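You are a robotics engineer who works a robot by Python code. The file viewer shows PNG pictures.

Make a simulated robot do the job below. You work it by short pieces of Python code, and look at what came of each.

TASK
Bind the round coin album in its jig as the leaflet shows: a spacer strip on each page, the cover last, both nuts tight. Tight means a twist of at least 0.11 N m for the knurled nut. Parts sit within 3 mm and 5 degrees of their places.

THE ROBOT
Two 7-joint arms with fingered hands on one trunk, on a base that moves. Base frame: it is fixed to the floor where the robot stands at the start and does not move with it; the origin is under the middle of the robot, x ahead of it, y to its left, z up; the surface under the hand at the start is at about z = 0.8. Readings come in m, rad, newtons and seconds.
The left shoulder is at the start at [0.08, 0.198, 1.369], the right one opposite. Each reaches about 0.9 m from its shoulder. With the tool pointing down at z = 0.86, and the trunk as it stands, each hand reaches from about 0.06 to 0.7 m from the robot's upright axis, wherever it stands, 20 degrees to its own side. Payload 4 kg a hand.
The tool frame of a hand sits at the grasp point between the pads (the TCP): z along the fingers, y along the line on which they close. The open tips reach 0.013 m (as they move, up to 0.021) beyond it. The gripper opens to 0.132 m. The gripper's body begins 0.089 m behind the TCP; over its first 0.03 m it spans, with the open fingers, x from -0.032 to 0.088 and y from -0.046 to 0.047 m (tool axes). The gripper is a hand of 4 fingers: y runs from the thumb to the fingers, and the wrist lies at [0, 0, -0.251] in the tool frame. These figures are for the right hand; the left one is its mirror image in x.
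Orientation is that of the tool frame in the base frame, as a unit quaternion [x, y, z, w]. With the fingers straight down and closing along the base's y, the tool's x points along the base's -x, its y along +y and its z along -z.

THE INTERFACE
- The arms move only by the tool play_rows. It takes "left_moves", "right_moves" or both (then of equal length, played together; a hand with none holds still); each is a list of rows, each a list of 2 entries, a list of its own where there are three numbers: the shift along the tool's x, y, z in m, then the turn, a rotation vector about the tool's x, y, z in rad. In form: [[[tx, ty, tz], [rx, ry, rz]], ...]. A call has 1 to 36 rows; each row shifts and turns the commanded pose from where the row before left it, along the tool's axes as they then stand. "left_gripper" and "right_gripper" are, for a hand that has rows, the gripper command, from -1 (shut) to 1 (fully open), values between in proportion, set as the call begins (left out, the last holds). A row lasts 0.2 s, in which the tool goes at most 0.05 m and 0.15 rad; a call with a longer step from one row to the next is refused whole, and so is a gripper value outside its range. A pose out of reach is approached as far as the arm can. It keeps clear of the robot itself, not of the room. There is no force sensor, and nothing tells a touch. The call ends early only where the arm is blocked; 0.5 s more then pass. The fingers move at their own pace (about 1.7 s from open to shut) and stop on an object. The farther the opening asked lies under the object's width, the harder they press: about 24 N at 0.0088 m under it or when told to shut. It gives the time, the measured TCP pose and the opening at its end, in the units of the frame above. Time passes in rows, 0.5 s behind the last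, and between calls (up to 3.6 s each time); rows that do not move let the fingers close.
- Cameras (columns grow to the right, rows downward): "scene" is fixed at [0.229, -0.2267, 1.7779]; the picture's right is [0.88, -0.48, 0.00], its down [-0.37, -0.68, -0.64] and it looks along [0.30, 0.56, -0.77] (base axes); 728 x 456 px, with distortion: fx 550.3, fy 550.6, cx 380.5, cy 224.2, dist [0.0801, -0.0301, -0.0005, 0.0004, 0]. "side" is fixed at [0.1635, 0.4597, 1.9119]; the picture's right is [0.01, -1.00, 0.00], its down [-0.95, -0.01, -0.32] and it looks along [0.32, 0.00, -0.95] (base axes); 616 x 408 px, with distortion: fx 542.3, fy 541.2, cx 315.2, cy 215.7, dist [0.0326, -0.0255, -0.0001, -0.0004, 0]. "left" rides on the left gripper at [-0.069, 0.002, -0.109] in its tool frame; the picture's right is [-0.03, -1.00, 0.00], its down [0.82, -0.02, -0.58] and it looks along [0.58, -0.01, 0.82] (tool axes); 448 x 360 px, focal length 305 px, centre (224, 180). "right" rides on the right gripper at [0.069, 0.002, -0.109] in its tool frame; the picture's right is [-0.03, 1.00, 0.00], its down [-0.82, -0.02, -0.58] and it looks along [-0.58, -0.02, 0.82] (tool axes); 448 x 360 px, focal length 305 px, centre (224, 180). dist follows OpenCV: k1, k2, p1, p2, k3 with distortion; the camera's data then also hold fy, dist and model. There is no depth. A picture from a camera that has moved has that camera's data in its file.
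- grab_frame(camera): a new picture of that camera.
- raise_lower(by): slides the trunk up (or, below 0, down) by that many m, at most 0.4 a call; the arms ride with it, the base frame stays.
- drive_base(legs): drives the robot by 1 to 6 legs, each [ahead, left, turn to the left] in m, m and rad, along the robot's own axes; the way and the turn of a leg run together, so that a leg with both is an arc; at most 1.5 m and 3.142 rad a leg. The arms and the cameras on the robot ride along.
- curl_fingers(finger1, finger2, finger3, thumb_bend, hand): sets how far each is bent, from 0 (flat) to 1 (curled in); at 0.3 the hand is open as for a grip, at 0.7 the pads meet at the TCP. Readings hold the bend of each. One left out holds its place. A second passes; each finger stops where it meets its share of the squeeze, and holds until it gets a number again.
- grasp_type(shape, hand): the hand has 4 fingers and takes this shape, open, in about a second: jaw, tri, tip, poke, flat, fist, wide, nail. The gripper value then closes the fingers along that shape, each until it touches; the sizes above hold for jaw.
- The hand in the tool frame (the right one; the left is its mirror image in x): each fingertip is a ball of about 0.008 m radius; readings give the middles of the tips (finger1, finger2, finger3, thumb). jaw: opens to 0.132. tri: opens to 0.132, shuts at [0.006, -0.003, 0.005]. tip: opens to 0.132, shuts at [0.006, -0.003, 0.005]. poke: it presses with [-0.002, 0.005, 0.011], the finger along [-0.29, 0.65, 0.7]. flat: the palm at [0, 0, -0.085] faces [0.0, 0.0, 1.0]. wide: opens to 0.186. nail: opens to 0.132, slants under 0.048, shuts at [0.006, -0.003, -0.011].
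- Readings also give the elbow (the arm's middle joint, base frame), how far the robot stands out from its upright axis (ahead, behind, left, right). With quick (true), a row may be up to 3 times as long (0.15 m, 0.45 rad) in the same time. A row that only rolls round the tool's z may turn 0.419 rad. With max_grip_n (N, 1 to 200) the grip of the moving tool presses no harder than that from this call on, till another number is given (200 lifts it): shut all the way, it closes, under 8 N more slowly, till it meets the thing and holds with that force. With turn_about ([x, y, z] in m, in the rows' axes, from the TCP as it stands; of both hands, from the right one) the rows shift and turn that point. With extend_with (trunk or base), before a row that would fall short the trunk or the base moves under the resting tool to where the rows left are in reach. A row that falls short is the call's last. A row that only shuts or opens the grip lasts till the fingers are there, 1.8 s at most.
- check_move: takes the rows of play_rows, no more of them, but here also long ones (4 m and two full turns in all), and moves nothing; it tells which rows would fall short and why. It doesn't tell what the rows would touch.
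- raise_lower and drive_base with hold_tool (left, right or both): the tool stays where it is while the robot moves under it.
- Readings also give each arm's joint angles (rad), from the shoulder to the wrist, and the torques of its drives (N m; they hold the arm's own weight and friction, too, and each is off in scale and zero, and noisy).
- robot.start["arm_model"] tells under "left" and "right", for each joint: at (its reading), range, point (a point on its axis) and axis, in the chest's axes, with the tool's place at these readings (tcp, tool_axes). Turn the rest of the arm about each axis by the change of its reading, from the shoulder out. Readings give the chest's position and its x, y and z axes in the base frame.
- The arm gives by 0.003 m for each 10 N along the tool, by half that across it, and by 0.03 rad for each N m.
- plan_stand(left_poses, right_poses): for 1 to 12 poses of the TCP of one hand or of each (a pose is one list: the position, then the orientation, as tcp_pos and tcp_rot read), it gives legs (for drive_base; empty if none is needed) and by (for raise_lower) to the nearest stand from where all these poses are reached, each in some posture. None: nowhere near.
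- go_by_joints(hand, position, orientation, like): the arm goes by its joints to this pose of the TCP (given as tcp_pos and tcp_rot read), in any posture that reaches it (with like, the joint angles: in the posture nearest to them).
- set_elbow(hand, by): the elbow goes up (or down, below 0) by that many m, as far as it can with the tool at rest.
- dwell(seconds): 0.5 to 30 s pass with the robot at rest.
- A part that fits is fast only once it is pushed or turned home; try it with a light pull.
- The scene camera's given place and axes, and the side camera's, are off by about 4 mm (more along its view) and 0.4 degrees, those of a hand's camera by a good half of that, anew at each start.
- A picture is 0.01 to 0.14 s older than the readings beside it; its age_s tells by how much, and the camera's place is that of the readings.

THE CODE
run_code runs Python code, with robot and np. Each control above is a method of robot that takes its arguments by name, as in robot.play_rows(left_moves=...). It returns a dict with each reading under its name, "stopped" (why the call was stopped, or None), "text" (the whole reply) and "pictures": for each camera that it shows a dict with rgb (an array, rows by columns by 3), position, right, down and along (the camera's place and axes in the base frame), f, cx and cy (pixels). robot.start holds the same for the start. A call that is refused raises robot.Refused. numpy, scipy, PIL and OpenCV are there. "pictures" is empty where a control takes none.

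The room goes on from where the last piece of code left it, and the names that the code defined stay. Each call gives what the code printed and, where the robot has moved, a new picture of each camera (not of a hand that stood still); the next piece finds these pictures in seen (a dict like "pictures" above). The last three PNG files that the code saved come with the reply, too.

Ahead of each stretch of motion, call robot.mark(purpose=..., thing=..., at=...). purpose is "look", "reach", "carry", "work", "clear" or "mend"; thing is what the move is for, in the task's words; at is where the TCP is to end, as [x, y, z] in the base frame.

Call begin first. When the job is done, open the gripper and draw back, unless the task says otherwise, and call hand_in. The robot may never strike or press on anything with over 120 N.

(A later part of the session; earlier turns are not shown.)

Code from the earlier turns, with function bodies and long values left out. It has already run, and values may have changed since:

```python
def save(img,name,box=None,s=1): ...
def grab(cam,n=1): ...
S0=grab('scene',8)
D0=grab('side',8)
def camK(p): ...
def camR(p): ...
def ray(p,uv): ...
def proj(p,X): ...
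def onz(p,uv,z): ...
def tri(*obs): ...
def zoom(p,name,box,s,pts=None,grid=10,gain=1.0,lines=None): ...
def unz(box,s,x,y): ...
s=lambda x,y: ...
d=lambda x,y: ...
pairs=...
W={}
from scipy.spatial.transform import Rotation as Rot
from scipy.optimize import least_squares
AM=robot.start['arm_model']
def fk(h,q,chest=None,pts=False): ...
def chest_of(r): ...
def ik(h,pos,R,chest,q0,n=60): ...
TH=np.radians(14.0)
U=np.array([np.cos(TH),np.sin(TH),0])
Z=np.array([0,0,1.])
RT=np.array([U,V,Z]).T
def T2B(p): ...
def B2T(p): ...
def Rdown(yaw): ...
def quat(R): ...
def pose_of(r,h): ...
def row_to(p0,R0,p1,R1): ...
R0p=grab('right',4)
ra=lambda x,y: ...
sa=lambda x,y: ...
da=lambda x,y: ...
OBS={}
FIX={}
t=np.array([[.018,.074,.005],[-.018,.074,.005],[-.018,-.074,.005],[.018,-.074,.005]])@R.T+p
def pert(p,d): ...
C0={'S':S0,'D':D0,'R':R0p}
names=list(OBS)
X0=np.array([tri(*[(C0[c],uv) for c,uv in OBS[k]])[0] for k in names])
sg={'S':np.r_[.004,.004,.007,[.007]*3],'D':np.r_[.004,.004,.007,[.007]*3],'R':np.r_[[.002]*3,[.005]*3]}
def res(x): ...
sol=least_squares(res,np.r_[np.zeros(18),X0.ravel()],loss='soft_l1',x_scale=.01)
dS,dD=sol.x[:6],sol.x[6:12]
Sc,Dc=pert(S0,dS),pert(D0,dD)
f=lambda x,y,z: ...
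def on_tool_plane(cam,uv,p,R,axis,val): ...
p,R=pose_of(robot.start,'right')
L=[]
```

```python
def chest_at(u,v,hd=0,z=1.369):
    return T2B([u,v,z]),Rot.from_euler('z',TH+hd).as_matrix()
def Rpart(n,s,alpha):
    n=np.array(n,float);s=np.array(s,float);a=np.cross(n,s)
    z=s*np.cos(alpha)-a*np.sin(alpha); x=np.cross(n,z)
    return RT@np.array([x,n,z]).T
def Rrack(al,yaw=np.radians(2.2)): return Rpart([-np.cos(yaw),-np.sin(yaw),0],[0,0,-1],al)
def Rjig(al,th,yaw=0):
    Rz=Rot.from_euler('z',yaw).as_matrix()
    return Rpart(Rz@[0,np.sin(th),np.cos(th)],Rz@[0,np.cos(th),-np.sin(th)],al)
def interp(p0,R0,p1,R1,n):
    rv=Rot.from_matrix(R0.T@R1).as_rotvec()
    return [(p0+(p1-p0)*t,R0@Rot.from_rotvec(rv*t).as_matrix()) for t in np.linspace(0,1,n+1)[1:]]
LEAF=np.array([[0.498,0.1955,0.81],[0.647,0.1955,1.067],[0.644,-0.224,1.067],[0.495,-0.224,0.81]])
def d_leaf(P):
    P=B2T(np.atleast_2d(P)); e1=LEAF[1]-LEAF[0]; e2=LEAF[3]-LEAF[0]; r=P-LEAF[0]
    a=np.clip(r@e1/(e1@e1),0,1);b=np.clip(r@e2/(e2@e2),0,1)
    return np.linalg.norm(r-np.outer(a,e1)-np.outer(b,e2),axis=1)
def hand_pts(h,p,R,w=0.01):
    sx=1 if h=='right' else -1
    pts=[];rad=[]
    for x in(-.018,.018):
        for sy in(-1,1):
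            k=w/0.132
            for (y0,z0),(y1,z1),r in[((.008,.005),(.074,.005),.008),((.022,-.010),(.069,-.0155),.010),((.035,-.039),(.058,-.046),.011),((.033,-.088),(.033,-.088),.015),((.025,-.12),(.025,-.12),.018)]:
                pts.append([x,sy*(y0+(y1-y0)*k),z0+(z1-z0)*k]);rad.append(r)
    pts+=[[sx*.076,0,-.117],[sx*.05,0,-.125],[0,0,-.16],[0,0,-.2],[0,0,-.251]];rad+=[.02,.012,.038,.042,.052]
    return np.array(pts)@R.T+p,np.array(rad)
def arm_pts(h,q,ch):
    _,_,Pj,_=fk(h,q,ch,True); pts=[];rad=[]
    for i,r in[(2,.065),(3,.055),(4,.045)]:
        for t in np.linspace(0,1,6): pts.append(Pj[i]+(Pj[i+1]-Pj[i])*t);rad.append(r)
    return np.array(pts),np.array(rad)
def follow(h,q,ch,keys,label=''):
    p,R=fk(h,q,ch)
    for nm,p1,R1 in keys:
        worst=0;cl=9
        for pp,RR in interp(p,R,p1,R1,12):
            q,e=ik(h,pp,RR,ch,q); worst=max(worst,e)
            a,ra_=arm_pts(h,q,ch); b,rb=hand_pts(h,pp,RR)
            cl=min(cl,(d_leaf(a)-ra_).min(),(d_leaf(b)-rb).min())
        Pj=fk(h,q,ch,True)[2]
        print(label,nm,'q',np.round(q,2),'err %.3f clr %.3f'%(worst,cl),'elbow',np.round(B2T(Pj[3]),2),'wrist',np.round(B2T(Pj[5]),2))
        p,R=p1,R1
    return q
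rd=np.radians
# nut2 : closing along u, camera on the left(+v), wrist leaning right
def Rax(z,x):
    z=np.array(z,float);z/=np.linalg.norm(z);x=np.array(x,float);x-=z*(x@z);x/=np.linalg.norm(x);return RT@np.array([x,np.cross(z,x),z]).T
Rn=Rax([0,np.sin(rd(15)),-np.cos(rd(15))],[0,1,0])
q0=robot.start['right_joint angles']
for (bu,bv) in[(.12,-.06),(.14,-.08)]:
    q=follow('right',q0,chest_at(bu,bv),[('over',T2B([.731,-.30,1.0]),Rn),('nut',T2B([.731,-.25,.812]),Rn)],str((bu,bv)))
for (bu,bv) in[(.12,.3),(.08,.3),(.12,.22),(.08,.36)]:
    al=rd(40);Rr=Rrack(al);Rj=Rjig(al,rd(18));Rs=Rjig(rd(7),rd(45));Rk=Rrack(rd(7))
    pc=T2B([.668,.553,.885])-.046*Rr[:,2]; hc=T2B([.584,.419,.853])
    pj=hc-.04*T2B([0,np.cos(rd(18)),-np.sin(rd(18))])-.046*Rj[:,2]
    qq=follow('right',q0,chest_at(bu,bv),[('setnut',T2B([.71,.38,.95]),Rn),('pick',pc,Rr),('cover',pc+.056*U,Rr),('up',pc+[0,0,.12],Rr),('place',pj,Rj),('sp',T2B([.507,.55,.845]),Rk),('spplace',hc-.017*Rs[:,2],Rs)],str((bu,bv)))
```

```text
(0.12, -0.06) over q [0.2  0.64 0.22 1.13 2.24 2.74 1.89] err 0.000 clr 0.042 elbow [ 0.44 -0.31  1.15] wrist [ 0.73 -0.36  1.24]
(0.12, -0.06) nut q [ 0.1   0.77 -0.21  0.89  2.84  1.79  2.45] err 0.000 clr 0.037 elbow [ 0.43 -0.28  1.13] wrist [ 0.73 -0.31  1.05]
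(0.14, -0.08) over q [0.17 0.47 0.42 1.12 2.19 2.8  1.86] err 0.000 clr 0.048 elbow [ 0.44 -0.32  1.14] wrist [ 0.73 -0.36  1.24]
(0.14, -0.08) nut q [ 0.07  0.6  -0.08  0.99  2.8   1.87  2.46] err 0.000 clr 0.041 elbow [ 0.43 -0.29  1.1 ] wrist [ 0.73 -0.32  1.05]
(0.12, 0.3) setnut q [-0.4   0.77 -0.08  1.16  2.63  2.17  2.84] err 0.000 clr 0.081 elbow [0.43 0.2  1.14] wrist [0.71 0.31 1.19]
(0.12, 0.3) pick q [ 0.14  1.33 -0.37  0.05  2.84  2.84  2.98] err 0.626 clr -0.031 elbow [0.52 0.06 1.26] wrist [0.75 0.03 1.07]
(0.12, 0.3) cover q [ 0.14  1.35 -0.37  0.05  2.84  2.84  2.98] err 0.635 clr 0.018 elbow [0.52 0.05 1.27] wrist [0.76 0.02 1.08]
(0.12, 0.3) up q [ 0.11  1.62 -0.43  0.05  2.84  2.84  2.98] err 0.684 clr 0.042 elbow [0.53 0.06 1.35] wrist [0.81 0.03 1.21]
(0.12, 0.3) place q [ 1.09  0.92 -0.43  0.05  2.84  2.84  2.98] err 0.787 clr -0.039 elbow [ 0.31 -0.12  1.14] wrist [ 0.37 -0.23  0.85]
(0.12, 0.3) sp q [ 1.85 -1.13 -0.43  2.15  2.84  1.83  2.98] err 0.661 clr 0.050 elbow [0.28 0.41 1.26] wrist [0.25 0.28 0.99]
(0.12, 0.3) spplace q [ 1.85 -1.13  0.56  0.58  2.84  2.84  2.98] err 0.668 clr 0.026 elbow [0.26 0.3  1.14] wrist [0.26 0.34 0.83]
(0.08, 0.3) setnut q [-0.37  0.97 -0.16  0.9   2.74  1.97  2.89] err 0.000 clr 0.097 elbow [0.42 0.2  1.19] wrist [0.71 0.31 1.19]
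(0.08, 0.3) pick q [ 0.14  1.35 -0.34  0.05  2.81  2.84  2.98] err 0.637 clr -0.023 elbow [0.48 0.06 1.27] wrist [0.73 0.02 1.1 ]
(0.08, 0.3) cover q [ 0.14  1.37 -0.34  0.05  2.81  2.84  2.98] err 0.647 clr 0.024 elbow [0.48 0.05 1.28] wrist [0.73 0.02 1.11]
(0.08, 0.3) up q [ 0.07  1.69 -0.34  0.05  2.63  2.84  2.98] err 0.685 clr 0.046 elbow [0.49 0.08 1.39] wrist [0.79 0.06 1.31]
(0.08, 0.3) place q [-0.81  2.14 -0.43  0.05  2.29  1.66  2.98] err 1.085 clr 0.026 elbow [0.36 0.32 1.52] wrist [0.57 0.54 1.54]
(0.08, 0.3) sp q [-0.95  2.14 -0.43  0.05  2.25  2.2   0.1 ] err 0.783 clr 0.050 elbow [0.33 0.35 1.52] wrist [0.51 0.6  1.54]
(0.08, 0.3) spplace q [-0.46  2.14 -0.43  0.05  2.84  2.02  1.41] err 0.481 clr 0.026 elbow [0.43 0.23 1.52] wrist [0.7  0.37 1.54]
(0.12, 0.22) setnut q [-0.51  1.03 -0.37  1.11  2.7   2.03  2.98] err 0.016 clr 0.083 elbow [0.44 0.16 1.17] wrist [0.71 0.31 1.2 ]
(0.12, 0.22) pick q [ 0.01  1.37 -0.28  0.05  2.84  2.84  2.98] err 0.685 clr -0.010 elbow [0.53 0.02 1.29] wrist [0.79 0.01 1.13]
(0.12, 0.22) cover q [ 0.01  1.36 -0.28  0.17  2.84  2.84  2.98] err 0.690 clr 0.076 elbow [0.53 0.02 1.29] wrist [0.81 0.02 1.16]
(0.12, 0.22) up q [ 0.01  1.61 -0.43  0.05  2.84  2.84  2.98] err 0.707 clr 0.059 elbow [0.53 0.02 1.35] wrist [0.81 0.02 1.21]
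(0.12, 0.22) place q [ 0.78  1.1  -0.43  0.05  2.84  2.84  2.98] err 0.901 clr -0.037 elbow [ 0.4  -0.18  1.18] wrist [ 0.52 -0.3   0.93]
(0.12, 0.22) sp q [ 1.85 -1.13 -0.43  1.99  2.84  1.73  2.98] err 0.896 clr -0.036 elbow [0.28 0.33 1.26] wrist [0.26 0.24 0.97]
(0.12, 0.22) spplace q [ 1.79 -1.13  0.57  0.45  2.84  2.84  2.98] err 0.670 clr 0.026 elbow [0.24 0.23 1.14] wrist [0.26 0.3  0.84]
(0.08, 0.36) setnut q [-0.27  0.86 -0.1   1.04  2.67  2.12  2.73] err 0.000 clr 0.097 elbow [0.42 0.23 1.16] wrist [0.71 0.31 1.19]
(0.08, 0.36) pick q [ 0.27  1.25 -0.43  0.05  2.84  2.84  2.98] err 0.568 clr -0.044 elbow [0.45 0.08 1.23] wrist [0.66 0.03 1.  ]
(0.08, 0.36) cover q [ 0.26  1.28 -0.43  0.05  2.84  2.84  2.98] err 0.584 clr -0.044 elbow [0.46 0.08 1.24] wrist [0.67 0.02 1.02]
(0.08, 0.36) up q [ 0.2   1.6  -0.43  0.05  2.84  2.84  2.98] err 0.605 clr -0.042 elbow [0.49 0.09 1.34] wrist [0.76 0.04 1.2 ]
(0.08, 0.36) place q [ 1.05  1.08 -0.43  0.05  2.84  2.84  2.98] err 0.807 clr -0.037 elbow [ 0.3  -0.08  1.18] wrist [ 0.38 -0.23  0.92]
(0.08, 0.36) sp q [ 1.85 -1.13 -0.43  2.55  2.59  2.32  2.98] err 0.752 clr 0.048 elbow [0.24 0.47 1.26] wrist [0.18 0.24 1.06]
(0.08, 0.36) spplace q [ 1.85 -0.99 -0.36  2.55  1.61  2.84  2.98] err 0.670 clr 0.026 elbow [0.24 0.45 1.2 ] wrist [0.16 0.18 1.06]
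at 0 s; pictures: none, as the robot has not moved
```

```python
def Rlean(az,tilt):
    # tool x (camera side) toward table azimuth az, wrist leaning the same way by tilt
    d=np.array([np.cos(az),np.sin(az),0]); return Rax(-d*np.sin(tilt)-Z*np.cos(tilt),d)
Rn=Rlean(rd(225),rd(20)); Rn2=Rlean(rd(270),rd(20))
for (bu,bv) in[(.08,-.06),(.12,-.06),(.12,-.1)]:
    q=follow('right',q0,chest_at(bu,bv),[('hi',T2B([.70,-.29,1.11]),Rn),('over',T2B([.731,-.25,.812])-.12*Rn[:,2],Rn),('nut',T2B([.731,-.25,.812]),Rn)],str((bu,bv)))
for (bu,bv) in[(.12,.3),(.08,.3),(.12,.22),(.08,.36)]:
    al=rd(40);Rr=Rrack(al);Rj=Rjig(al,rd(18));Rs=Rjig(rd(7),rd(45));Rk=Rrack(rd(7))
    pc=T2B([.668,.553,.885])-.046*Rr[:,2]; hc=T2B([.584,.419,.853])
    pj=hc-.04*T2B([0,np.cos(rd(18)),-np.sin(rd(18))])-.046*Rj[:,2]
    qq=follow('right',q0,chest_at(bu,bv),[('setnut',T2B([.71,.39,.81]),Rn2),('pick',pc,Rr),('cover',pc+.056*U,Rr),('up',pc+[0,0,.12],Rr),('place',pj,Rj),('sp',T2B([.507,.55,.845]),Rk),('spplace',hc-.017*Rs[:,2],Rs),('nut',T2B([.563,.419,.86]),Rdown(rd(90)))],str((bu,bv)))
```

```text
(0.08, -0.06) hi q [ 0.19  0.32  0.94  0.95  2.36  2.64 -0.34] err 0.000 clr 0.043 elbow [ 0.38 -0.3   1.19] wrist [ 0.64 -0.35  1.35]
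(0.08, -0.06) over q [0.17 0.27 0.5  1.08 2.76 2.01 0.  ] err 0.000 clr 0.036 elbow [ 0.34 -0.29  1.11] wrist [ 0.64 -0.34  1.16]
(0.08, -0.06) nut q [ 0.07  0.55 -0.06  1.12  2.84  1.67  0.2 ] err 0.029 clr 0.027 elbow [ 0.36 -0.27  1.09] wrist [ 0.66 -0.3   1.07]
(0.12, -0.06) hi q [ 0.2   0.11  1.16  0.97  2.3   2.72 -0.41] err 0.000 clr 0.050 elbow [ 0.38 -0.3   1.19] wrist [ 0.64 -0.35  1.35]
(0.12, -0.06) over q [ 0.18  0.08  0.63  1.18  2.72  2.08 -0.04] err 0.000 clr 0.036 elbow [ 0.35 -0.29  1.1 ] wrist [ 0.64 -0.34  1.16]
(0.12, -0.06) nut q [ 0.09  0.42 -0.04  1.27  2.84  1.73  0.16] err 0.017 clr 0.030 elbow [ 0.36 -0.27  1.07] wrist [ 0.67 -0.3   1.06]
(0.12, -0.1) hi q [ 0.12  0.09  1.14  1.03  2.28  2.72 -0.33] err 0.000 clr 0.051 elbow [ 0.38 -0.32  1.18] wrist [ 0.64 -0.35  1.35]
(0.12, -0.1) over q [0.09 0.07 0.6  1.23 2.71 2.07 0.06] err 0.000 clr 0.036 elbow [ 0.34 -0.31  1.09] wrist [ 0.64 -0.34  1.16]
(0.12, -0.1) nut q [ 0.01  0.43 -0.06  1.28  2.84  1.7   0.25] err 0.015 clr 0.034 elbow [ 0.36 -0.3   1.07] wrist [ 0.67 -0.3   1.06]
(0.12, 0.3) setnut q [-0.41  0.79 -0.35  1.14  2.84  1.75 -0.14] err 0.046 clr 0.047 elbow [0.4  0.19 1.11] wrist [0.68 0.31 1.08]
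(0.12, 0.3) pick q [-0.58  0.76 -0.35  1.57  2.84  2.06 -0.03] err 0.097 clr 0.055 elbow [0.38 0.22 1.11] wrist [0.62 0.38 1.2 ]
(0.12, 0.3) cover q [-0.54  0.86 -0.35  1.43  2.84  2.02 -0.07] err 0.116 clr 0.124 elbow [0.4  0.22 1.13] wrist [0.66 0.38 1.21]
(0.12, 0.3) up q [-0.54  0.88 -0.35  1.61  2.84  2.25 -0.09] err 0.111 clr 0.131 elbow [0.41 0.23 1.14] wrist [0.64 0.37 1.28]
(0.12, 0.3) place q [-0.55 -0.82  1.64  0.05  2.84 -0.4   2.98] err 0.163 clr 0.026 elbow [0.22 0.11 1.17] wrist [0.4  0.22 0.94]
(0.12, 0.3) sp q [-0.59 -0.63  1.64  0.05  1.15 -0.77  2.98] err 0.243 clr 0.050 elbow [0.25 0.14 1.17] wrist [0.46 0.28 1.  ]
(0.12, 0.3) spplace q [-0.49  0.17 -0.03  1.9   2.84  2.03  1.56] err 0.243 clr 0.026 elbow [0.28 0.14 1.04] wrist [0.53 0.28 1.15]
(0.12, 0.3) nut q [-0.72  0.55 -0.21  1.45  2.34  2.24 -0.09] err 0.095 clr 0.025 elbow [0.33 0.22 1.08] wrist [0.56 0.42 1.11]
(0.08, 0.3) setnut q [-0.4   0.77 -0.13  0.9   2.84  1.69 -0.13] err 0.064 clr 0.061 elbow [0.38 0.2  1.14] wrist [0.66 0.31 1.09]
(0.08, 0.3) pick q [-0.58  0.92 -0.43  1.37  2.84  1.88  0.02] err 0.105 clr 0.069 elbow [0.36 0.24 1.14] wrist [0.61 0.4  1.19]
(0.08, 0.3) cover q [-0.55  1.01 -0.43  1.23  2.84  1.82  0.01] err 0.125 clr 0.124 elbow [0.38 0.24 1.16] wrist [0.64 0.4  1.2 ]
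(0.08, 0.3) up q [-0.53  1.04 -0.43  1.44  2.84  2.14 -0.09] err 0.120 clr 0.141 elbow [0.39 0.24 1.17] wrist [0.64 0.38 1.28]
(0.08, 0.3) place q [-0.66 -0.1  -0.43  1.97  2.84  0.21  2.98] err 0.164 clr 0.026 elbow [0.1  0.06 1.04] wrist [0.34 0.24 0.96]
(0.08, 0.3) sp q [-0.87  0.91 -0.43  1.09  2.67  1.77  0.28] err 0.137 clr 0.050 elbow [0.31 0.29 1.13] wrist [0.51 0.52 1.09]
(0.08, 0.3) spplace q [-0.45  0.46 -0.41  1.98  2.84  2.04  1.51] err 0.113 clr 0.026 elbow [0.26 0.15 1.05] wrist [0.52 0.28 1.15]
(0.08, 0.3) nut q [-0.67  0.78 -0.43  1.37  2.41  2.12 -0.06] err 0.101 clr 0.025 elbow [0.32 0.23 1.1 ] wrist [0.56 0.42 1.11]
(0.12, 0.22) setnut q [-0.55  0.76 -0.13  0.91  2.84  1.63  0.05] err 0.062 clr 0.038 elbow [0.41 0.15 1.13] wrist [0.66 0.31 1.09]
(0.12, 0.22) pick q [-0.75  0.93 -0.43  1.32  2.84  1.71  0.26] err 0.106 clr 0.053 elbow [0.38 0.19 1.14] wrist [0.6  0.4  1.18]
(0.12, 0.22) cover q [-0.7   1.01 -0.43  1.22  2.84  1.69  0.22] err 0.125 clr 0.124 elbow [0.4  0.19 1.16] wrist [0.63 0.39 1.19]
(0.12, 0.22) up q [-0.7   1.06 -0.43  1.41  2.84  1.99  0.13] err 0.120 clr 0.141 elbow [0.41 0.2  1.17] wrist [0.63 0.38 1.28]
(0.12, 0.22) place q [-0.8  -0.05 -0.43  1.96  2.84  0.28  2.98] err 0.136 clr 0.026 elbow [ 0.16 -0.02  1.04] wrist [0.37 0.2  0.97]
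(0.12, 0.22) sp q [-1.01  1.13 -0.21  0.33  2.84  1.35  0.56] err 0.104 clr 0.050 elbow [0.36 0.28 1.23] wrist [0.51 0.52 1.09]
(0.12, 0.22) spplace q [-0.7   0.37 -0.3   1.91  2.84  1.76  1.86] err 0.102 clr 0.026 elbow [0.28 0.09 1.05] wrist [0.51 0.28 1.14]
(0.12, 0.22) nut q [-0.83  0.77 -0.23  1.11  2.47  2.03  0.15] err 0.096 clr 0.025 elbow [0.36 0.19 1.12] wrist [0.56 0.42 1.11]
(0.08, 0.36) setnut q [-0.29  0.82 -0.31  1.05  2.84  1.77 -0.27] err 0.053 clr 0.065 elbow [0.38 0.23 1.13] wrist [0.68 0.31 1.09]
(0.08, 0.36) pick q [-0.44  0.77 -0.31  1.51  2.84  2.15 -0.21] err 0.098 clr 0.071 elbow [0.36 0.26 1.11] wrist [0.63 0.38 1.2 ]
(0.08, 0.36) cover q [-0.41  0.87 -0.31  1.36  2.84  2.1  -0.23] err 0.120 clr 0.124 elbow [0.39 0.26 1.14] wrist [0.66 0.38 1.21]
(0.08, 0.36) up q [-0.4   0.9  -0.31  1.54  2.84  2.33 -0.26] err 0.114 clr 0.141 elbow [0.39 0.26 1.14] wrist [0.65 0.37 1.28]
(0.08, 0.36) place q [-0.51 -1.13  1.64  0.55  2.84 -0.15  2.98] err 0.195 clr 0.026 elbow [0.12 0.14 1.17] wrist [0.34 0.26 0.99]
(0.08, 0.36) sp q [-0.44 -0.59  1.64  0.05  1.08 -0.9   2.98] err 0.224 clr 0.050 elbow [0.22 0.19 1.18] wrist [0.45 0.3  1.01]
(0.08, 0.36) spplace q [-0.27  0.39 -0.33  1.98  2.84  2.24  1.26] err 0.235 clr 0.026 elbow [0.26 0.19 1.05] wrist [0.54 0.27 1.16]
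(0.08, 0.36) nut q [-0.57  0.53 -0.2   1.46  2.33  2.25 -0.24] err 0.095 clr 0.025 elbow [0.31 0.25 1.08] wrist [0.56 0.42 1.11]
at 0 s; pictures: none, as the robot has not moved
```

```python
def wrap(a): return (a+np.pi)%(2*np.pi)-np.pi
def sub1(a,p,q):
    p=p-a*(a@p);q=q-a*(a@q); return np.arctan2(a@np.cross(p,q),p@q)
def rotm(a,t): return Rot.from_rotvec(a*t).as_matrix()
def wrist_sols(h,q4,Rt,ch):
    m=AM[h]; q=np.r_[q4,m['at'][4:]]
    _,R0,Pj,Aj=fk(h,q,ch,True); a1,a2,a3=Aj[4:]; D=Rt@R0.T; t=D@a3
    c=a1@a2; al=(c*(a2@a3)-a1@t)/(c*c-1); be=(c*(a1@t)-a2@a3)/(c*c-1); cr=np.cross(a1,a2)
    g2=(1-al*al-be*be-2*al*be*c)/(cr@cr)
    if g2<0: return []
    out=[]
    for g in(np.sqrt(g2),-np.sqrt(g2)):
        zz=al*a1+be*a2+g*cr; t2=sub1(a2,a3,zz); t1=sub1(a1,zz,t)
        Rr=(rotm(a1,t1)@rotm(a2,t2)).T@D; t3=Rot.from_matrix(Rr).as_rotvec()@a3
        out.append(np.r_[q4,wrap(np.array(m['at'][4:])+[t1,t2,t3])])
    return out
def arm_sols(h,pos,Rt,ch):
    m=AM[h]; rg=np.array(m['range']); w=pos-0.2514*Rt[:,2]; out=[]
    for j3 in np.linspace(rg[2,0]+.02,rg[2,1]-.02,12):
        _,_,Pj,Aj=fk(h,m['at'],ch,True)
        j1=m['at'][0]+sub1(Aj[0],Pj[5]-Pj[0],w-Pj[0])
        q=np.array([j1,m['at'][1],j3,m['at'][3],*m['at'][4:]])
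        _,_,Pj,Aj=fk(h,q,ch,True)
        a=Pj[1]-Pj[3];b=Pj[5]-Pj[3];d=np.linalg.norm(w-Pj[1]);la,lb=np.linalg.norm(a),np.linalg.norm(b)
        cs=(la*la+lb*lb-d*d)/(2*la*lb)
        if abs(cs)>1: continue
        t0=sub1(Aj[3],b,a)
        for sgn in(1,-1):
            qq=q.copy(); qq[3]=wrap(q[3]+t0+sgn*np.arccos(cs))
            _,_,P2,A2=fk(h,qq,ch,True); qq[1]=wrap(qq[1]+sub1(A2[1],P2[5]-P2[1],w-P2[1]))
            if np.all(qq[:4]>rg[:4,0])and np.all(qq[:4]<rg[:4,1]): out+=wrist_sols(h,qq[:4],Rt,ch)
    return out
def report(h,nm,pos,Rt,ch):
    rg=np.array(AM[h]['range']); S=arm_sols(h,pos,Rt,ch)
    for br in(1,-1):
        s=[q for q in S if q[5]*br>0]
        if not s: print(nm,br,'none');continue
        ok=[bool(np.all(q>rg[:,0])and np.all(q<rg[:,1])) for q in s]
        print('%-8s %+d ok %d/%d'%(nm,br,sum(ok),len(s)),np.round(s[0],2),np.round(s[-1],2))
report('right','nut2',T2B([.731,-.25,.812]),Rn,chest_at(.12,-.06))
report('right','nut2v',T2B([.731,-.25,.812]),Rdown(0),chest_at(.2,-.1))
ch=chest_at(.1,.3)
keys=[('setnut',T2B([.71,.39,.81]),Rn2),('pick',pc,Rr),('place',pj,Rj),('sp',T2B([.507,.55,.845]),Rk),('spplace',hc-.017*Rs[:,2],Rs),('nut',T2B([.563,.419,.86]),Rdown(rd(90)))]
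for nm,p,R in keys: report('right',nm,p,R,ch)
print('left arm, camera on the same side')
Fl=np.diag([-1,-1,1.])
for bv in (0.0,.15):
  for nm,p,R in keys: report('left',nm,p,R@Fl,chest_at(.1,bv))
```

```text
nut2     +1 ok 0/8 [ 0.11  0.64 -0.43  1.39  2.92  1.65  0.16] [0.11 0.13 0.88 0.35 3.05 1.37 0.2 ]
nut2     -1 ok 8/8 [ 0.11  0.64 -0.43  1.39  0.77 -1.65 -1.99] [ 0.11  0.13  0.88  0.35  0.68 -1.37 -2.17]
nut2v    +1 ok 9/9 [-0.11  0.57 -0.43  1.54  2.44  2.07  0.98] [-0.11 -0.02  1.07  0.34  2.63  1.68  1.17]
nut2v    -1 ok 9/9 [-0.11  0.57 -0.43  1.54  0.7  -2.07 -0.76] [-0.11 -0.02  1.07  0.34  0.51 -1.68 -0.95]
setnut 1 none
setnut -1 none
pick     +1 ok 1/6 [-0.48  0.98 -0.43  1.02 -2.94  1.53 -0.1 ] [-0.48  0.63  0.51  0.27 -2.85  1.38 -0.14]
pick     -1 ok 6/6 [-0.48  0.98 -0.43  1.02  1.1  -1.53 -2.35] [-0.48  0.63  0.51  0.27  1.07 -1.38 -2.5 ]
place    +1 ok 12/12 [-0.29 -0.08 -0.43  1.86 -1.83  0.64  1.17] [-0.29 -0.84  1.64  0.04 -1.16  0.8   0.26]
place    -1 ok 12/12 [-0.29 -0.08 -0.43  1.86  1.64 -0.64 -1.65] [-0.29 -0.84  1.64  0.04  2.4  -0.8  -2.46]
sp       +1 ok 7/7 [-0.9   0.85 -0.43  1.19  2.64  1.83  0.29] [-0.9   0.43  0.7   0.28  2.76  1.58  0.38]
sp       -1 ok 7/7 [-0.9   0.85 -0.43  1.19  0.66 -1.83 -1.7 ] [-0.9   0.43  0.7   0.28  0.55 -1.58 -1.83]
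spplace  +1 ok 6/11 [-0.33  0.38 -0.43  1.74 -2.9   1.55  1.44] [-0.33 -0.3   1.45  0.1  -2.61  1.16  1.25]
spplace  -1 ok 11/11 [-0.33  0.38 -0.43  1.74  1.16 -1.55 -0.79] [-0.33 -0.3   1.45  0.1   1.16 -1.16 -1.26]
nut      +1 ok 9/9 [-0.69  0.72 -0.43  1.46  2.38  2.18 -0.07] [-0.69  0.19  1.07  0.18  2.61  1.73  0.16]
nut      -1 ok 9/9 [-0.69  0.72 -0.43  1.46  0.76 -2.18 -1.69] [-0.69  0.19  1.07  0.18  0.53 -1.73 -1.92]
left arm, camera on the same side
setnut   +1 ok 6/6 [ 0.2   1.33 -0.43  0.05  2.42  1.08  2.91] [0.2  0.68 0.32 0.24 2.37 1.41 2.67]
setnut   -1 ok 6/6 [ 0.2   1.33 -0.43  0.05 -0.14 -1.08  0.35] [ 0.2   0.68  0.32  0.24  0.04 -1.41  0.33]
pick     +1 ok 8/8 [ 0.32  0.81 -0.43  1.31  1.92  1.79  2.29] [0.32 0.35 0.88 0.2  2.   1.53 2.56]
pick     -1 ok 8/8 [ 0.32  0.81 -0.43  1.31 -0.11 -1.79  0.26] [ 0.32  0.35  0.88  0.2  -0.25 -1.53  0.32]
place    +1 ok 12/12 [-0.15 -0.1  -0.43  1.88  1.4   1.13  1.58] [-0.15 -0.87  1.64  0.08  1.05  1.16  2.18]
place    -1 ok 12/12 [-0.15 -0.1  -0.43  1.88 -1.12 -1.13 -0.94] [-0.15 -0.87  1.64  0.08 -1.46 -1.16 -0.33]
sp       +1 ok 10/10 [ 0.77  0.59 -0.43  1.61  2.35  2.08  1.69] [ 0.77 -0.02  1.26  0.15  2.58  1.57  1.96]
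sp       -1 ok 10/10 [ 0.77  0.59 -0.43  1.61  0.61 -2.08 -0.05] [ 0.77 -0.02  1.26  0.15  0.37 -1.57 -0.25]
spplace  +1 ok 11/11 [ 0.09  0.32 -0.43  1.81  1.83  1.78  0.86] [ 0.09 -0.43  1.45  0.27  1.91  1.41  1.31]
spplace  -1 ok 11/11 [ 0.09  0.32 -0.43  1.81 -0.21 -1.78 -1.17] [ 0.09 -0.43  1.45  0.27 -0.43 -1.41 -1.03]
nut      +1 ok 11/11 [ 0.52  0.55 -0.43  1.73  2.27  2.34  1.75] [ 0.52 -0.13  1.45  0.08  2.63  1.69  2.11]
nut      -1 ok 11/11 [ 0.52  0.55 -0.43  1.73  0.87 -2.34  0.34] [ 0.52 -0.13  1.45  0.08  0.51 -1.69 -0.01]
setnut   +1 ok 6/6 [-0.08  0.9  -0.43  0.94  2.26  1.74  2.74] [-0.08  0.62  0.51  0.05  2.35  1.47  2.93]
setnut   -1 ok 6/6 [-0.08  0.9  -0.43  0.94  0.18 -1.74  0.66] [-0.08  0.62  0.51  0.05  0.06 -1.47  0.63]
pick     +1 ok 9/9 [ 0.03  0.72 -0.43  1.47  1.7   2.13  2.29] [0.03 0.17 1.07 0.2  1.88 1.79 2.67]
pick     -1 ok 9/9 [ 0.03  0.72 -0.43  1.47  0.03 -2.13  0.62] [ 0.03  0.17  1.07  0.2  -0.14 -1.79  0.64]
place    +1 ok 11/11 [-0.7   0.08 -0.43  1.72  1.23  1.82  1.4 ] [-0.7  -0.58  1.45  0.05  1.24  1.69  1.89]
place    -1 ok 11/11 [-0.7   0.08 -0.43  1.72 -0.77 -1.82 -0.6 ] [-0.7  -0.58  1.45  0.05 -0.87 -1.69 -0.22]
sp       +1 ok 12/12 [ 0.48  0.32 -0.43  1.98  2.2   2.28  1.84] [ 0.48 -0.55  1.64  0.31  2.55  1.62  2.24]
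sp       -1 ok 12/12 [ 0.48  0.32 -0.43  1.98  0.72 -2.28  0.36] [ 0.48 -0.55  1.64  0.31  0.37 -1.62  0.06]
spplace  +1 ok 11/11 [-0.3   0.36 -0.43  1.75  1.59  2.17  0.94] [-0.3  -0.33  1.45  0.14  1.82  1.73  1.47]
spplace  -1 ok 11/11 [-0.3   0.36 -0.43  1.75 -0.04 -2.17 -0.68] [-0.3  -0.33  1.45  0.14 -0.26 -1.73 -0.61]
nut      +1 ok 12/12 [ 0.19  0.39 -0.43  1.95  2.19  2.45  2.01] [ 0.19 -0.46  1.64  0.25  2.61  1.72  2.43]
nut      -1 ok 12/12 [ 0.19  0.39 -0.43  1.95  0.95 -2.45  0.76] [ 0.19 -0.46  1.64  0.25  0.53 -1.72  0.34]
at 0 s; pictures: none, as the robot has not moved
```

```python
ch0=chest_of(robot.start); ch1=(ch0[0]+[.14,0,0],ch0[1])
Rn=Rlean(rd(226),rd(20)); NUT2=T2B([.731,-.25,.810])
p_hi=T2B([.705,-.285,1.11])
S=[q for q in arm_sols('right',p_hi,Rn,ch1) if q[5]<0]
for q in S: print(np.round(q,2))
q_hi=min(S,key=lambda q:abs(q[2]-.6))
qa=np.array(q0)
t=(qa[5]+.35)/(qa[5]-q_hi[5]); q_mid=qa+(q_hi-qa)*t
print('mid',q_mid)
for t in np.linspace(0,1,13):
    q=qa+(q_hi-qa)*t; p,R=fk('right',q,ch0); b,rb=hand_pts('right',p,R,.132); a,ra_=arm_pts('right',q,ch0)
    print('%.2f'%t,np.round(B2T(p),3),np.round(B2T(R[:,2]),2),'clr %.3f'%min((d_leaf(a)-ra_).min(),(d_leaf(b)-rb).min()))
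follow('right',q_hi,ch1,[('over',NUT2-.12*Rn[:,2],Rn),('nut',NUT2,Rn)])
```

```text
[-0.03  0.42  0.7   1.16  1.65 -2.88 -1.07]
[-0.03  0.34  0.88  1.    1.48 -2.71 -1.25]
[-0.03  0.27  1.07  0.82  1.35 -2.56 -1.4 ]
[-0.03  0.22  1.26  0.61  1.23 -2.41 -1.54]
[-0.03  0.2   1.45  0.35  1.11 -2.25 -1.68]
mid [-0.2115  0.6808  0.5272  0.9444  1.8227 -0.35   -0.1834]
0.00 [ 0.625 -0.104  1.113] [ 0.  0. -1.] clr 0.035
0.08 [ 0.691 -0.204  1.133] [ 0.28 -0.32 -0.91] clr 0.033
0.17 [ 0.752 -0.28   1.196] [ 0.54 -0.54 -0.65] clr 0.098
0.25 [ 0.796 -0.317  1.285] [ 0.74 -0.61 -0.29] clr 0.200
0.33 [ 0.818 -0.311  1.378] [ 0.85 -0.51  0.09] clr 0.225
0.42 [ 0.815 -0.268  1.453] [ 0.88 -0.26  0.4 ] clr 0.226
0.50 [ 0.793 -0.2    1.491] [0.83 0.08 0.56] clr 0.227
0.58 [ 0.758 -0.127  1.482] [0.73 0.44 0.53] clr 0.229
0.67 [ 0.716 -0.072  1.429] [0.61 0.73 0.32] clr 0.233
0.75 [ 0.675 -0.051  1.344] [ 0.49  0.87 -0.01] clr 0.195
0.83 [ 0.636 -0.076  1.247] [ 0.39  0.83 -0.4 ] clr 0.103
0.92 [ 0.601 -0.147  1.162] [ 0.31  0.61 -0.73] clr 0.047
1.00 [ 0.569 -0.251  1.11 ] [ 0.24  0.25 -0.94] clr 0.071
 over q [-0.04  0.45  0.07  1.4   1.03 -2.12 -1.77] err 0.000 clr 0.036 elbow [ 0.35 -0.28  1.09] wrist [ 0.64 -0.34  1.16]
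 nut q [-0.11  0.62 -0.14  1.03  0.75 -1.56 -2.09] err 0.000 clr 0.037 elbow [ 0.37 -0.27  1.1 ] wrist [ 0.67 -0.31  1.05]
at 0 s; pictures: none, as the robot has not moved
```

```python
q_hi=min(S,key=lambda q:abs(q[2]-1.07))
t=(qa[5]+.08)/(qa[5]-q_hi[5]); q_mid=qa+(q_hi-qa)*t
def dev(qA,qB):
    Pp=np.array([fk('right',qA+(qB-qA)*t,ch0)[0] for t in np.linspace(0,1,21)]); d=Pp[-1]-Pp[0]; d/=np.linalg.norm(d); r=Pp-Pp[0]
    return np.linalg.norm(r-np.outer(r@d,d),axis=1).max()
print(q_mid,dev(qa,q_mid),dev(q_mid,q_hi))
ST=dict(robot.start)
def upd(r):
    for k,v in r.items():
        if k not in('pictures',): ST[k]=v
    if r.get('stopped'): print('STOPPED',r['stopped'])
    return r
def show(h='right'):
    p,R=pose_of(ST,h); print(h,'t',ST['time'],'tcp',np.round(B2T(p),4),'z',np.round(B2T(R[:,2]),3),'x',np.round(B2T(R[:,0]),3),'w',ST[h+'_grip_width'],'q',ST[h+'_joint angles'])
robot.mark(purpose='reach',thing='far knurled nut',at=NUT2.tolist())
pm,Rm=fk('right',q_mid,ch0)
r=upd(robot.go_by_joints(hand='right',position=pm.tolist(),orientation=quat(Rm),like=q_mid.tolist())); show()
if not r['stopped'] and np.abs(np.array(ST['right_joint angles'])-q_mid)[:4].max()<.5:
    r=upd(robot.go_by_joints(hand='right',position=(p_hi-[.14,0,0]).tolist(),orientation=quat(Rn),like=q_hi.tolist())); show()
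print(r['text'])
```

```text
[-0.2184  0.6138  0.7185  0.754   1.6691 -0.08   -0.3213] 0.17687583334583545 0.1436426123826846
right t 4.3 tcp [ 0.7985 -0.2138  1.4712] z [0.867 0.047 0.496] x [-0.489  0.277  0.827] w 0.132 q [-0.218, 0.604, 0.623, 0.867, 1.578, -0.08, -0.234]
right t 8.2 tcp [ 0.5696 -0.2506  1.1102] z [ 0.235  0.247 -0.94 ] x [-0.657 -0.672 -0.341] w 0.132 q [-0.035, 0.321, 0.827, 1.058, 1.428, -2.648, -1.309]
time: 8.2
left_tcp_pos: [0.1734, 0.4748, 1.0218]
left_tcp_rot: [0.0, 1.0, -0.001, -0.001]
left_grip_width: 0.1319
left_shape: jaw
left_bend: [0.3, 0.3, 0.3, 0.3]
left_fingertips: [[-0.0185, 0.0743, 0.0058], [0.0183, 0.0739, 0.0044], [0.0181, -0.0744, 0.0056], [-0.0184, -0.0735, 0.0052]]
left_joint angles: [1.253, -0.845, 1.48, 1.412, 1.89, 2.813, 2.208]
left_joint torques: [-0.19, 4.62, 11.04, 6.4, 0.04, -0.01, -0.05]
left_elbow: [0.0801, 0.2, 1.166]
right_tcp_pos: [0.6133, -0.1054, 1.1102]
right_tcp_rot: [-0.49, 0.854, 0.088, 0.149]
right_grip_width: 0.132
right_shape: jaw
right_bend: [0.3, 0.3, 0.3, 0.3]
right_fingertips: [[0.0176, 0.0731, 0.0059], [-0.0182, 0.0738, 0.0056], [-0.0181, -0.0739, 0.0042], [0.0181, -0.0736, 0.0046]]
right_joint angles: [-0.035, 0.321, 0.827, 1.058, 1.428, -2.648, -1.309]
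right_joint torques: [-0.13, 20.23, 13.64, 9.1, 0.07, 0.14, 0.0]
right_elbow: [0.3009, -0.1906, 1.1966]
trunk travel left (down, up): [-0.797, 0.043]
robot x, y, heading: [0.0026, 0.0008, 0.002]
stands out: [0.699, 0.275, 0.557, 0.275]
chest position: [0.0023, 0.0005, 1.3902]
chest axes: [[1.0, 0.0, -0.0017], [0.0, 1.0, -0.0004], [0.0017, 0.0004, 1.0]]
at 8 s; pictures: scene, right, side
```

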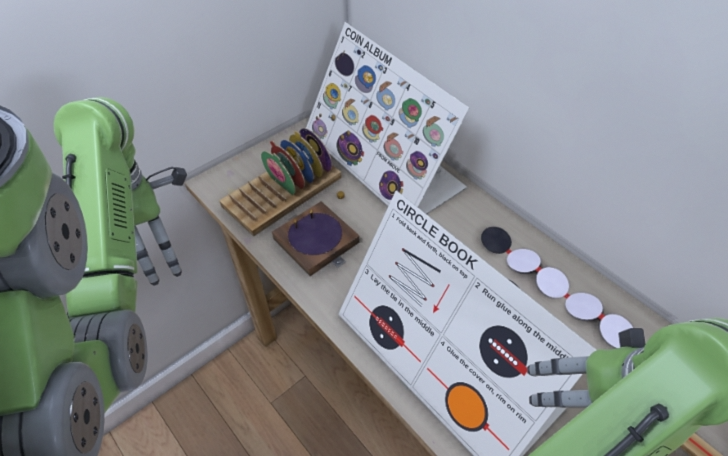

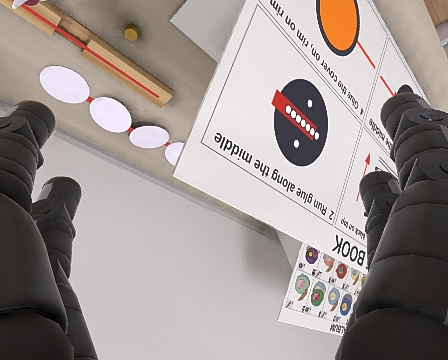

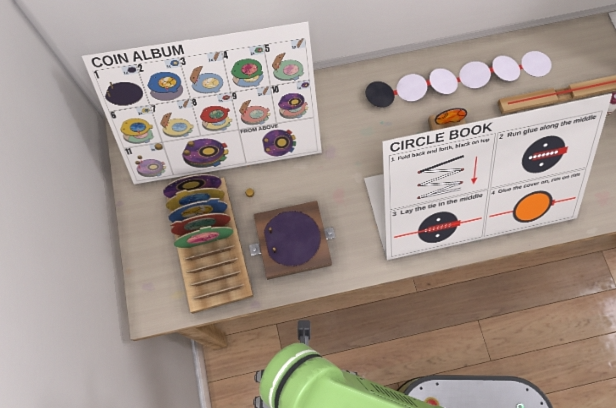

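```python
R1p=grab('right',3); S1=pert(grab('scene',4),dS); D1=pert(grab('side',4),dD)
print('nut2',[B2T(x) if i==0 else x for i,x in enumerate(tri((R1p,(131,32)),(Sc,unz((470,215),5,632,922))))])
print('corner',[B2T(x) if i==0 else x for i,x in enumerate(tri((R1p,(173.5,176.5)),(Sc,unz((470,215),5,648,688))))])
robot.mark(purpose='reach',thing='far knurled nut',at=NUT2.tolist())
r=upd(robot.drive_base(legs=[[0.14,0,0]])); show(); print(ST['robot x, y, heading'])
r=upd(robot.grasp_type(shape='tip',hand='right')); print(r['text'])
```

```text
nut2 [array([ 0.7531, -0.2493,  0.7711]), [0.0004216072358011841, 0.00042160723580119265]]
corner [array([ 0.647 , -0.2239,  1.0631]), [0.00042823866032261587, 0.0004282386603227382]]
right t 10.3 tcp [ 0.7068 -0.2849  1.1088] z [ 0.235  0.247 -0.94 ] x [-0.657 -0.672 -0.341] w 0.132 q [-0.033, 0.319, 0.829, 1.058, 1.429, -2.648, -1.307]
[0.14, -0.0025, 0.0]
time: 11.2
left_tcp_pos: [0.3121, 0.4744, 1.0224]
left_tcp_rot: [0.0, 1.0, -0.001, -0.001]
left_grip_width: 0.1319
left_shape: jaw
left_bend: [0.3, 0.3, 0.3, 0.3]
left_fingertips: [[-0.0185, 0.0743, 0.0058], [0.0183, 0.0739, 0.0044], [0.0181, -0.0744, 0.0056], [-0.0184, -0.0735, 0.0052]]
left_joint angles: [1.253, -0.845, 1.478, 1.414, 1.89, 2.813, 2.21]
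left_joint torques: [-0.37, 4.78, 10.95, 6.21, 0.01, 0.03, 0.0]
left_elbow: [0.2208, 0.1994, 1.1653]
right_tcp_pos: [0.7512, -0.1052, 1.1112]
right_tcp_rot: [-0.491, 0.854, 0.087, 0.15]
right_grip_width: 0.132
right_shape: tip
right_bend: [0.3, 0.3, 0.3, 0.3]
right_fingertips: [[0.0176, 0.0731, 0.0059], [-0.0182, 0.0738, 0.0056], [-0.0181, -0.0739, 0.0042], [0.0181, -0.0736, 0.0046]]
right_joint angles: [-0.033, 0.319, 0.827, 1.058, 1.429, -2.648, -1.309]
right_joint torques: [0.4, 20.54, 13.4, 8.88, 0.06, 0.23, 0.09]
right_elbow: [0.4399, -0.1902, 1.199]
trunk travel left (down, up): [-0.801, 0.039]
robot x, y, heading: [0.1398, -0.0025, 0.0]
stands out: [0.699, 0.275, 0.557, 0.275]
chest position: [0.1417, 0.0009, 1.3909]
chest axes: [[1.0, 0.0, -0.0014], [0.0, 1.0, -0.0005], [0.0014, 0.0005, 1.0]]
at 11 s; pictures: scene, right, left, side
```

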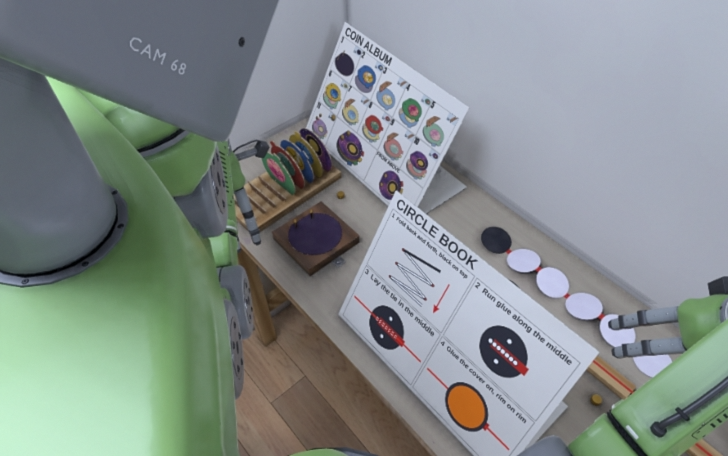

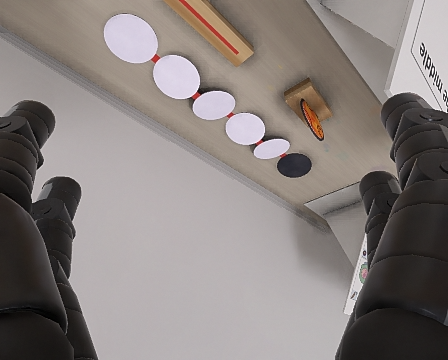

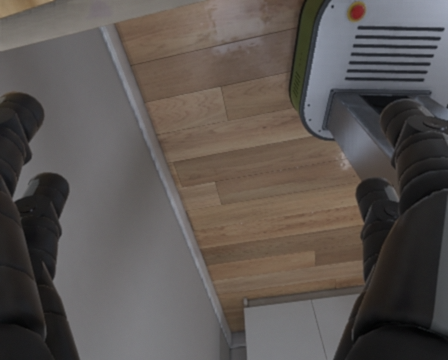

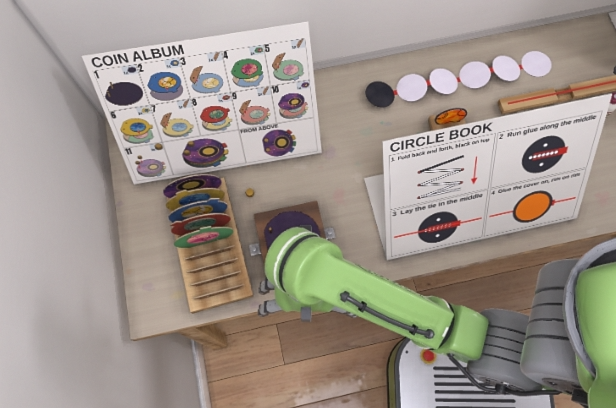

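```python
print(B2T(onz(R1p,(131,32),.807)))
CMD={'left':pose_of(ST,'left'),'right':pose_of(ST,'right')}
def gval(w): return float(np.clip(-1+2*w/0.132,-1,1))
from scipy.interpolate import PchipInterpolator
def make_path(start,wps,v=0.04,w=0.12,ease=True,nmin=1,n=None):
    """poses per row through the waypoints; smooth, v m and w rad per row at most"""
    ps=[start[0]]+[a for a,b in wps]; Rs=[start[1]]+[b for a,b in wps]
    rv=[Rot.from_matrix(Rs[i].T@Rs[i+1]).as_rotvec() for i in range(len(wps))]
    L=np.array([max(np.linalg.norm(ps[i+1]-ps[i])/v,np.linalg.norm(rv[i])/w,1e-3) for i in range(len(wps))])
    cum=np.r_[0,np.cumsum(L)]
    f=PchipInterpolator(cum,np.array(ps),axis=0) if len(wps)>1 else (lambda s:ps[0]+(ps[1]-ps[0])*s/cum[-1])
    N=n or max(nmin,int(np.ceil(cum[-1]))+(1 if ease and cum[-1]>2 else 0))
    while True:
        wts=np.ones(N)
        if ease and N>3: wts[0]=wts[-1]=.5
        ss=np.cumsum(wts)/wts.sum()*cum[-1]; out=[]
        for s_ in ss:
            i=min(np.searchsorted(cum,s_,side='left')-1,len(wps)-1); i=max(i,0)
            out.append((np.array(f(min(s_,cum[-1]))),Rs[i]@Rot.from_rotvec(rv[i]*(s_-cum[i])/L[i]).as_matrix()))
        al=[start]+out
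        if all(np.linalg.norm(al[i+1][0]-al[i][0])<.0495 and Rot.from_matrix(al[i][1].T@al[i+1][1]).magnitude()<max(.149,w*1.001) for i in range(N)): return out
        N+=1
def rows_of(start,path):
    al=[start]+path; return [row_to(*al[i],*al[i+1]) for i in range(len(path))]
def play(right=None,left=None,rg=None,lg=None,**kw):
    a={}; n=max(len(right or []),len(left or []))
    for h,pa,g in(('right',right,rg),('left',left,lg)):
        if pa:
            pa=list(pa)+[pa[-1]]*(n-len(pa)); a[h+'_moves']=rows_of(CMD[h],pa)
            if g is not None: a[h+'_gripper']=g
    r=upd(robot.play_rows(**a,**kw))
    for h,pa in(('right',right),('left',left)):
        if pa:
            CMD[h]=pa[-1]; p,R=pose_of(ST,h)
            print(h,'n',n,'err mm',np.round(B2T(p-pa[-1][0])*1000,1),'mrad',np.round(B2T(Rot.from_matrix(R@pa[-1][1].T).as_rotvec())*1000),'w',ST[h+'_grip_width'],'q',ST[h+'_joint angles'],'t',ST['time'])
            if r['stopped']: CMD[h]=(p,R)
    return r
def sim(h,path,w=.01,q=None,ch=None,verbose=True):
    q=np.array(q if q is not None else ST[h+'_joint angles']); ch=ch or chest_of(ST); cl=9;worst=0;Q=[]
    for p,R in path:
        q,e=ik(h,p,R,ch,q); worst=max(worst,e); Q.append(q)
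        a,ra_=arm_pts(h,q,ch); b,rb=hand_pts(h,p,R,w); cl=min(cl,(d_leaf(a)-ra_).min(),(d_leaf(b)-rb).min())
    if verbose: print(h,'rows',len(path),'ik err %.4f leaflet clr %.3f'%(worst,cl),'q end',np.round(q,2),'qmin',np.round(np.min(Q,0),2),'qmax',np.round(np.max(Q,0),2))
    return np.array(Q),cl,worst
pa=make_path(CMD['right'],[(T2B([.725,-.305,1.07]),Rn),(T2B([.72,-.295,.99]),Rn),(NUT2-.12*Rn[:,2],Rn)],v=.03)
sim('right',pa,.132); print(robot.check_move(right_moves=rows_of(CMD['right'],pa))['text'])
```

```text
[ 0.7315 -0.2557  0.807 ]
right rows 8 ik err 0.0000 leaflet clr 0.028 q end [-0.05  0.34  0.28  1.2   0.95 -1.99 -1.87] qmin [-0.05  0.34  0.28  1.06  0.95 -2.59 -1.87] qmax [-0.01  0.45  0.73  1.2   1.38 -1.99 -1.38]
every row is in reach
right fingertips at the last pose, as now bent (base frame): [[0.68, -0.078, 0.911], [0.697, -0.048, 0.923], [0.825, -0.123, 0.923], [0.808, -0.152, 0.911]]
at 11 s; pictures: scene, side
```

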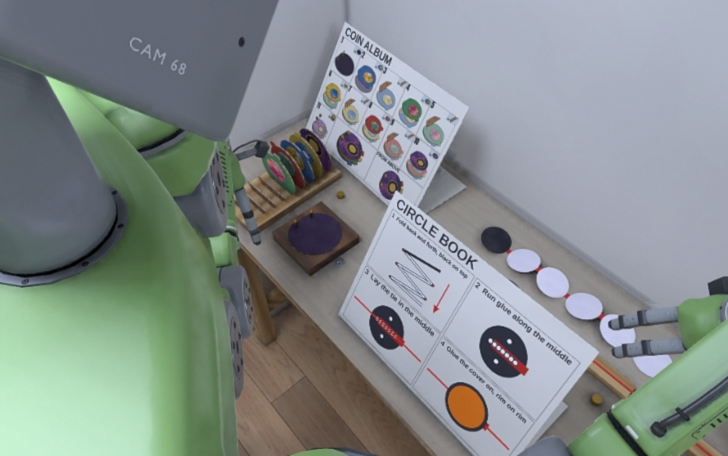

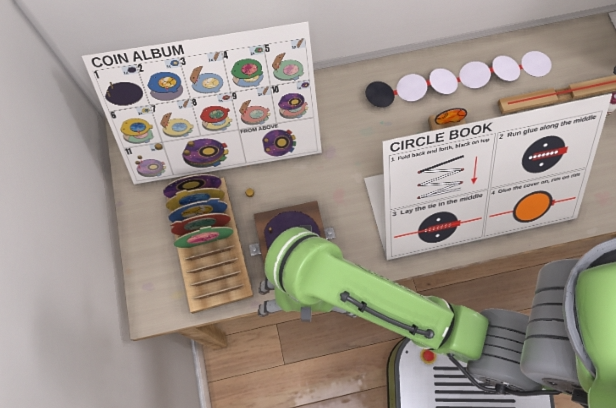

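```python
NUT2=T2B([.731,-.253,.810])
pa=make_path(CMD['right'],[(T2B([.725,-.305,1.07]),Rn),(T2B([.72,-.295,.99]),Rn),(NUT2-.125*Rn[:,2],Rn)],v=.03)
r=play(right=pa,rg=gval(.04)); print(r['right_fingertips'],r['right_bend'],r['chest position']); show()
R2p=grab('right',4); zoom(R2p,'a.png',(0,0,448,360),2.5,grid=20,pts=proj(R2p,NUT2))
```

```text
right n 8 err mm [ 1.5 -1.5 -1.7] mrad [ 3.  2. -6.] w 0.0376 q [-0.031, 0.314, 0.347, 1.187, 0.976, -2.032, -1.848] t 13.3
[[0.0172, 0.0183, 0.0035], [-0.0185, 0.0196, 0.0031], [-0.0178, -0.02, 0.0026], [0.019, -0.0263, 0.004]] [0.64, 0.63, 0.63, 0.57] [0.1421, -0.0004, 1.3844]
right t 13.3 tcp [ 0.7028 -0.2853  0.9258] z [ 0.237  0.247 -0.94 ] x [-0.657 -0.671 -0.342] w 0.0376 q [-0.031, 0.314, 0.347, 1.187, 0.976, -2.032, -1.848]
at 13 s; pictures: scene, right, side, a.png
```

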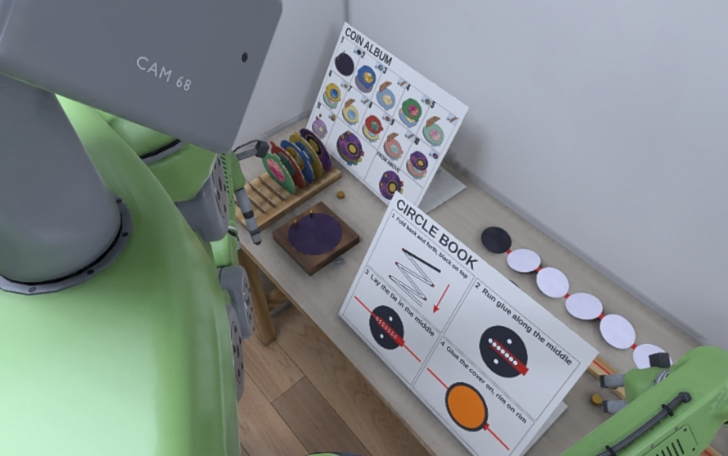

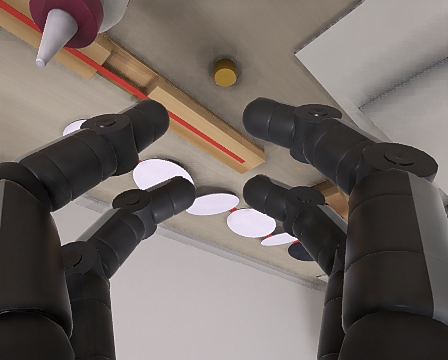

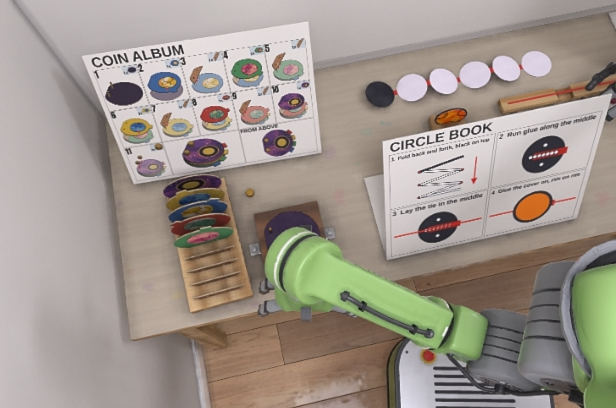

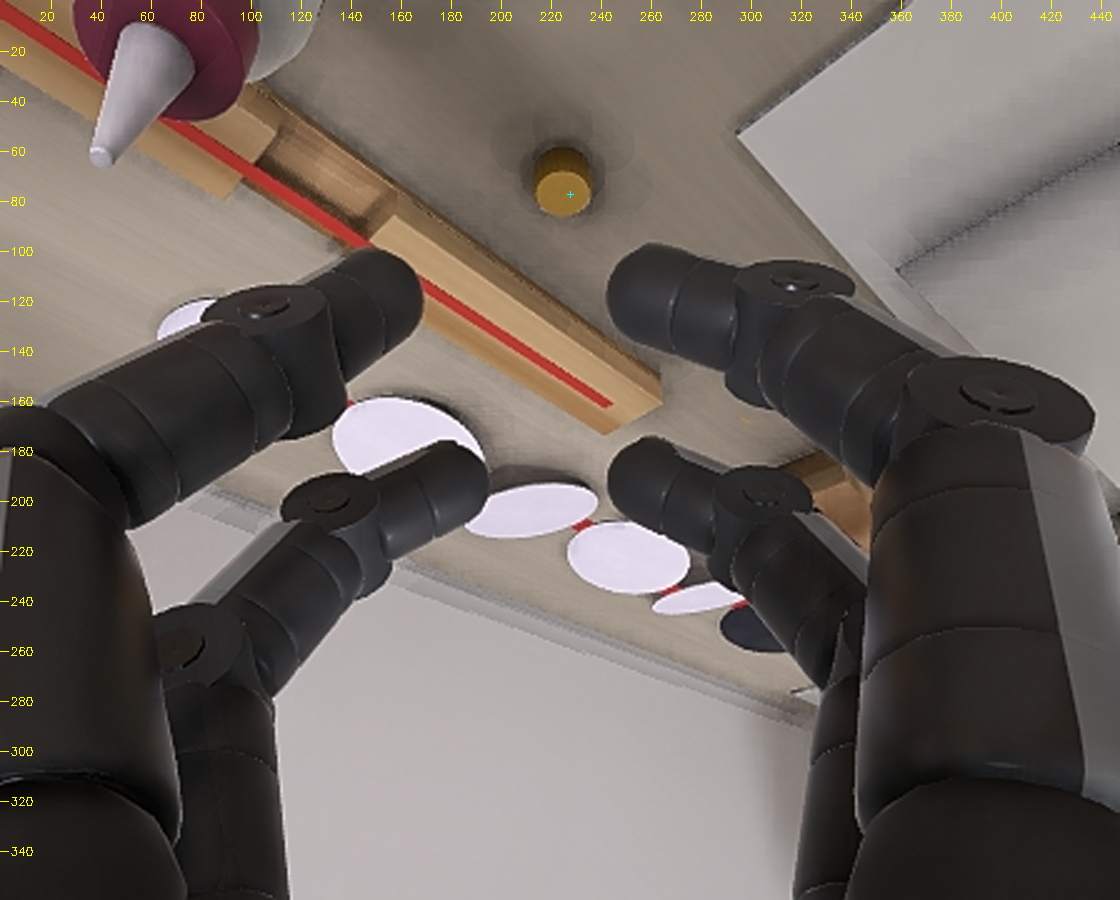

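```python
zoom(R2p,'a.png',(140,30,320,190),7,grid=10,gain=1.2)
zoom(R1p,'b.png',(0,0,220,150),6,grid=10,gain=1.2)
print(R2p['position'],ST['right_tcp_pos'])
print('foot corner',B2T(tri((R2p,(294,52.5)),(R1p,(169.5,20)))[0]))
print('glue tip',B2T(tri((R2p,(40,62.5)),(Sc,unz((470,215),5,1008,1065)),(R0p,unz((0,60),3,121,366)))[0]))
print('tie end',B2T(tri((R2p,(244,161.5)),(Dc,unz((350,20),5,790,416)),(R0p,unz((0,60),3,624,287)))[0]))
for z in(.808,.812,.816): print('nut top',B2T(onz(R2p,(225,77),z)))
```

```text
[ 0.6981 -0.1948  1.005 ] [0.7509, -0.1068, 0.9258]
foot corner [ 0.687 -0.228  0.801]
glue tip [ 0.7105 -0.3565  0.9201]
tie end [ 0.7871 -0.1733  0.8146]
nut top [ 0.7333 -0.2536  0.808 ]
nut top [ 0.7312 -0.2557  0.812 ]
nut top [ 0.7291 -0.2578  0.816 ]
at 13 s; pictures: a.png, b.png
```

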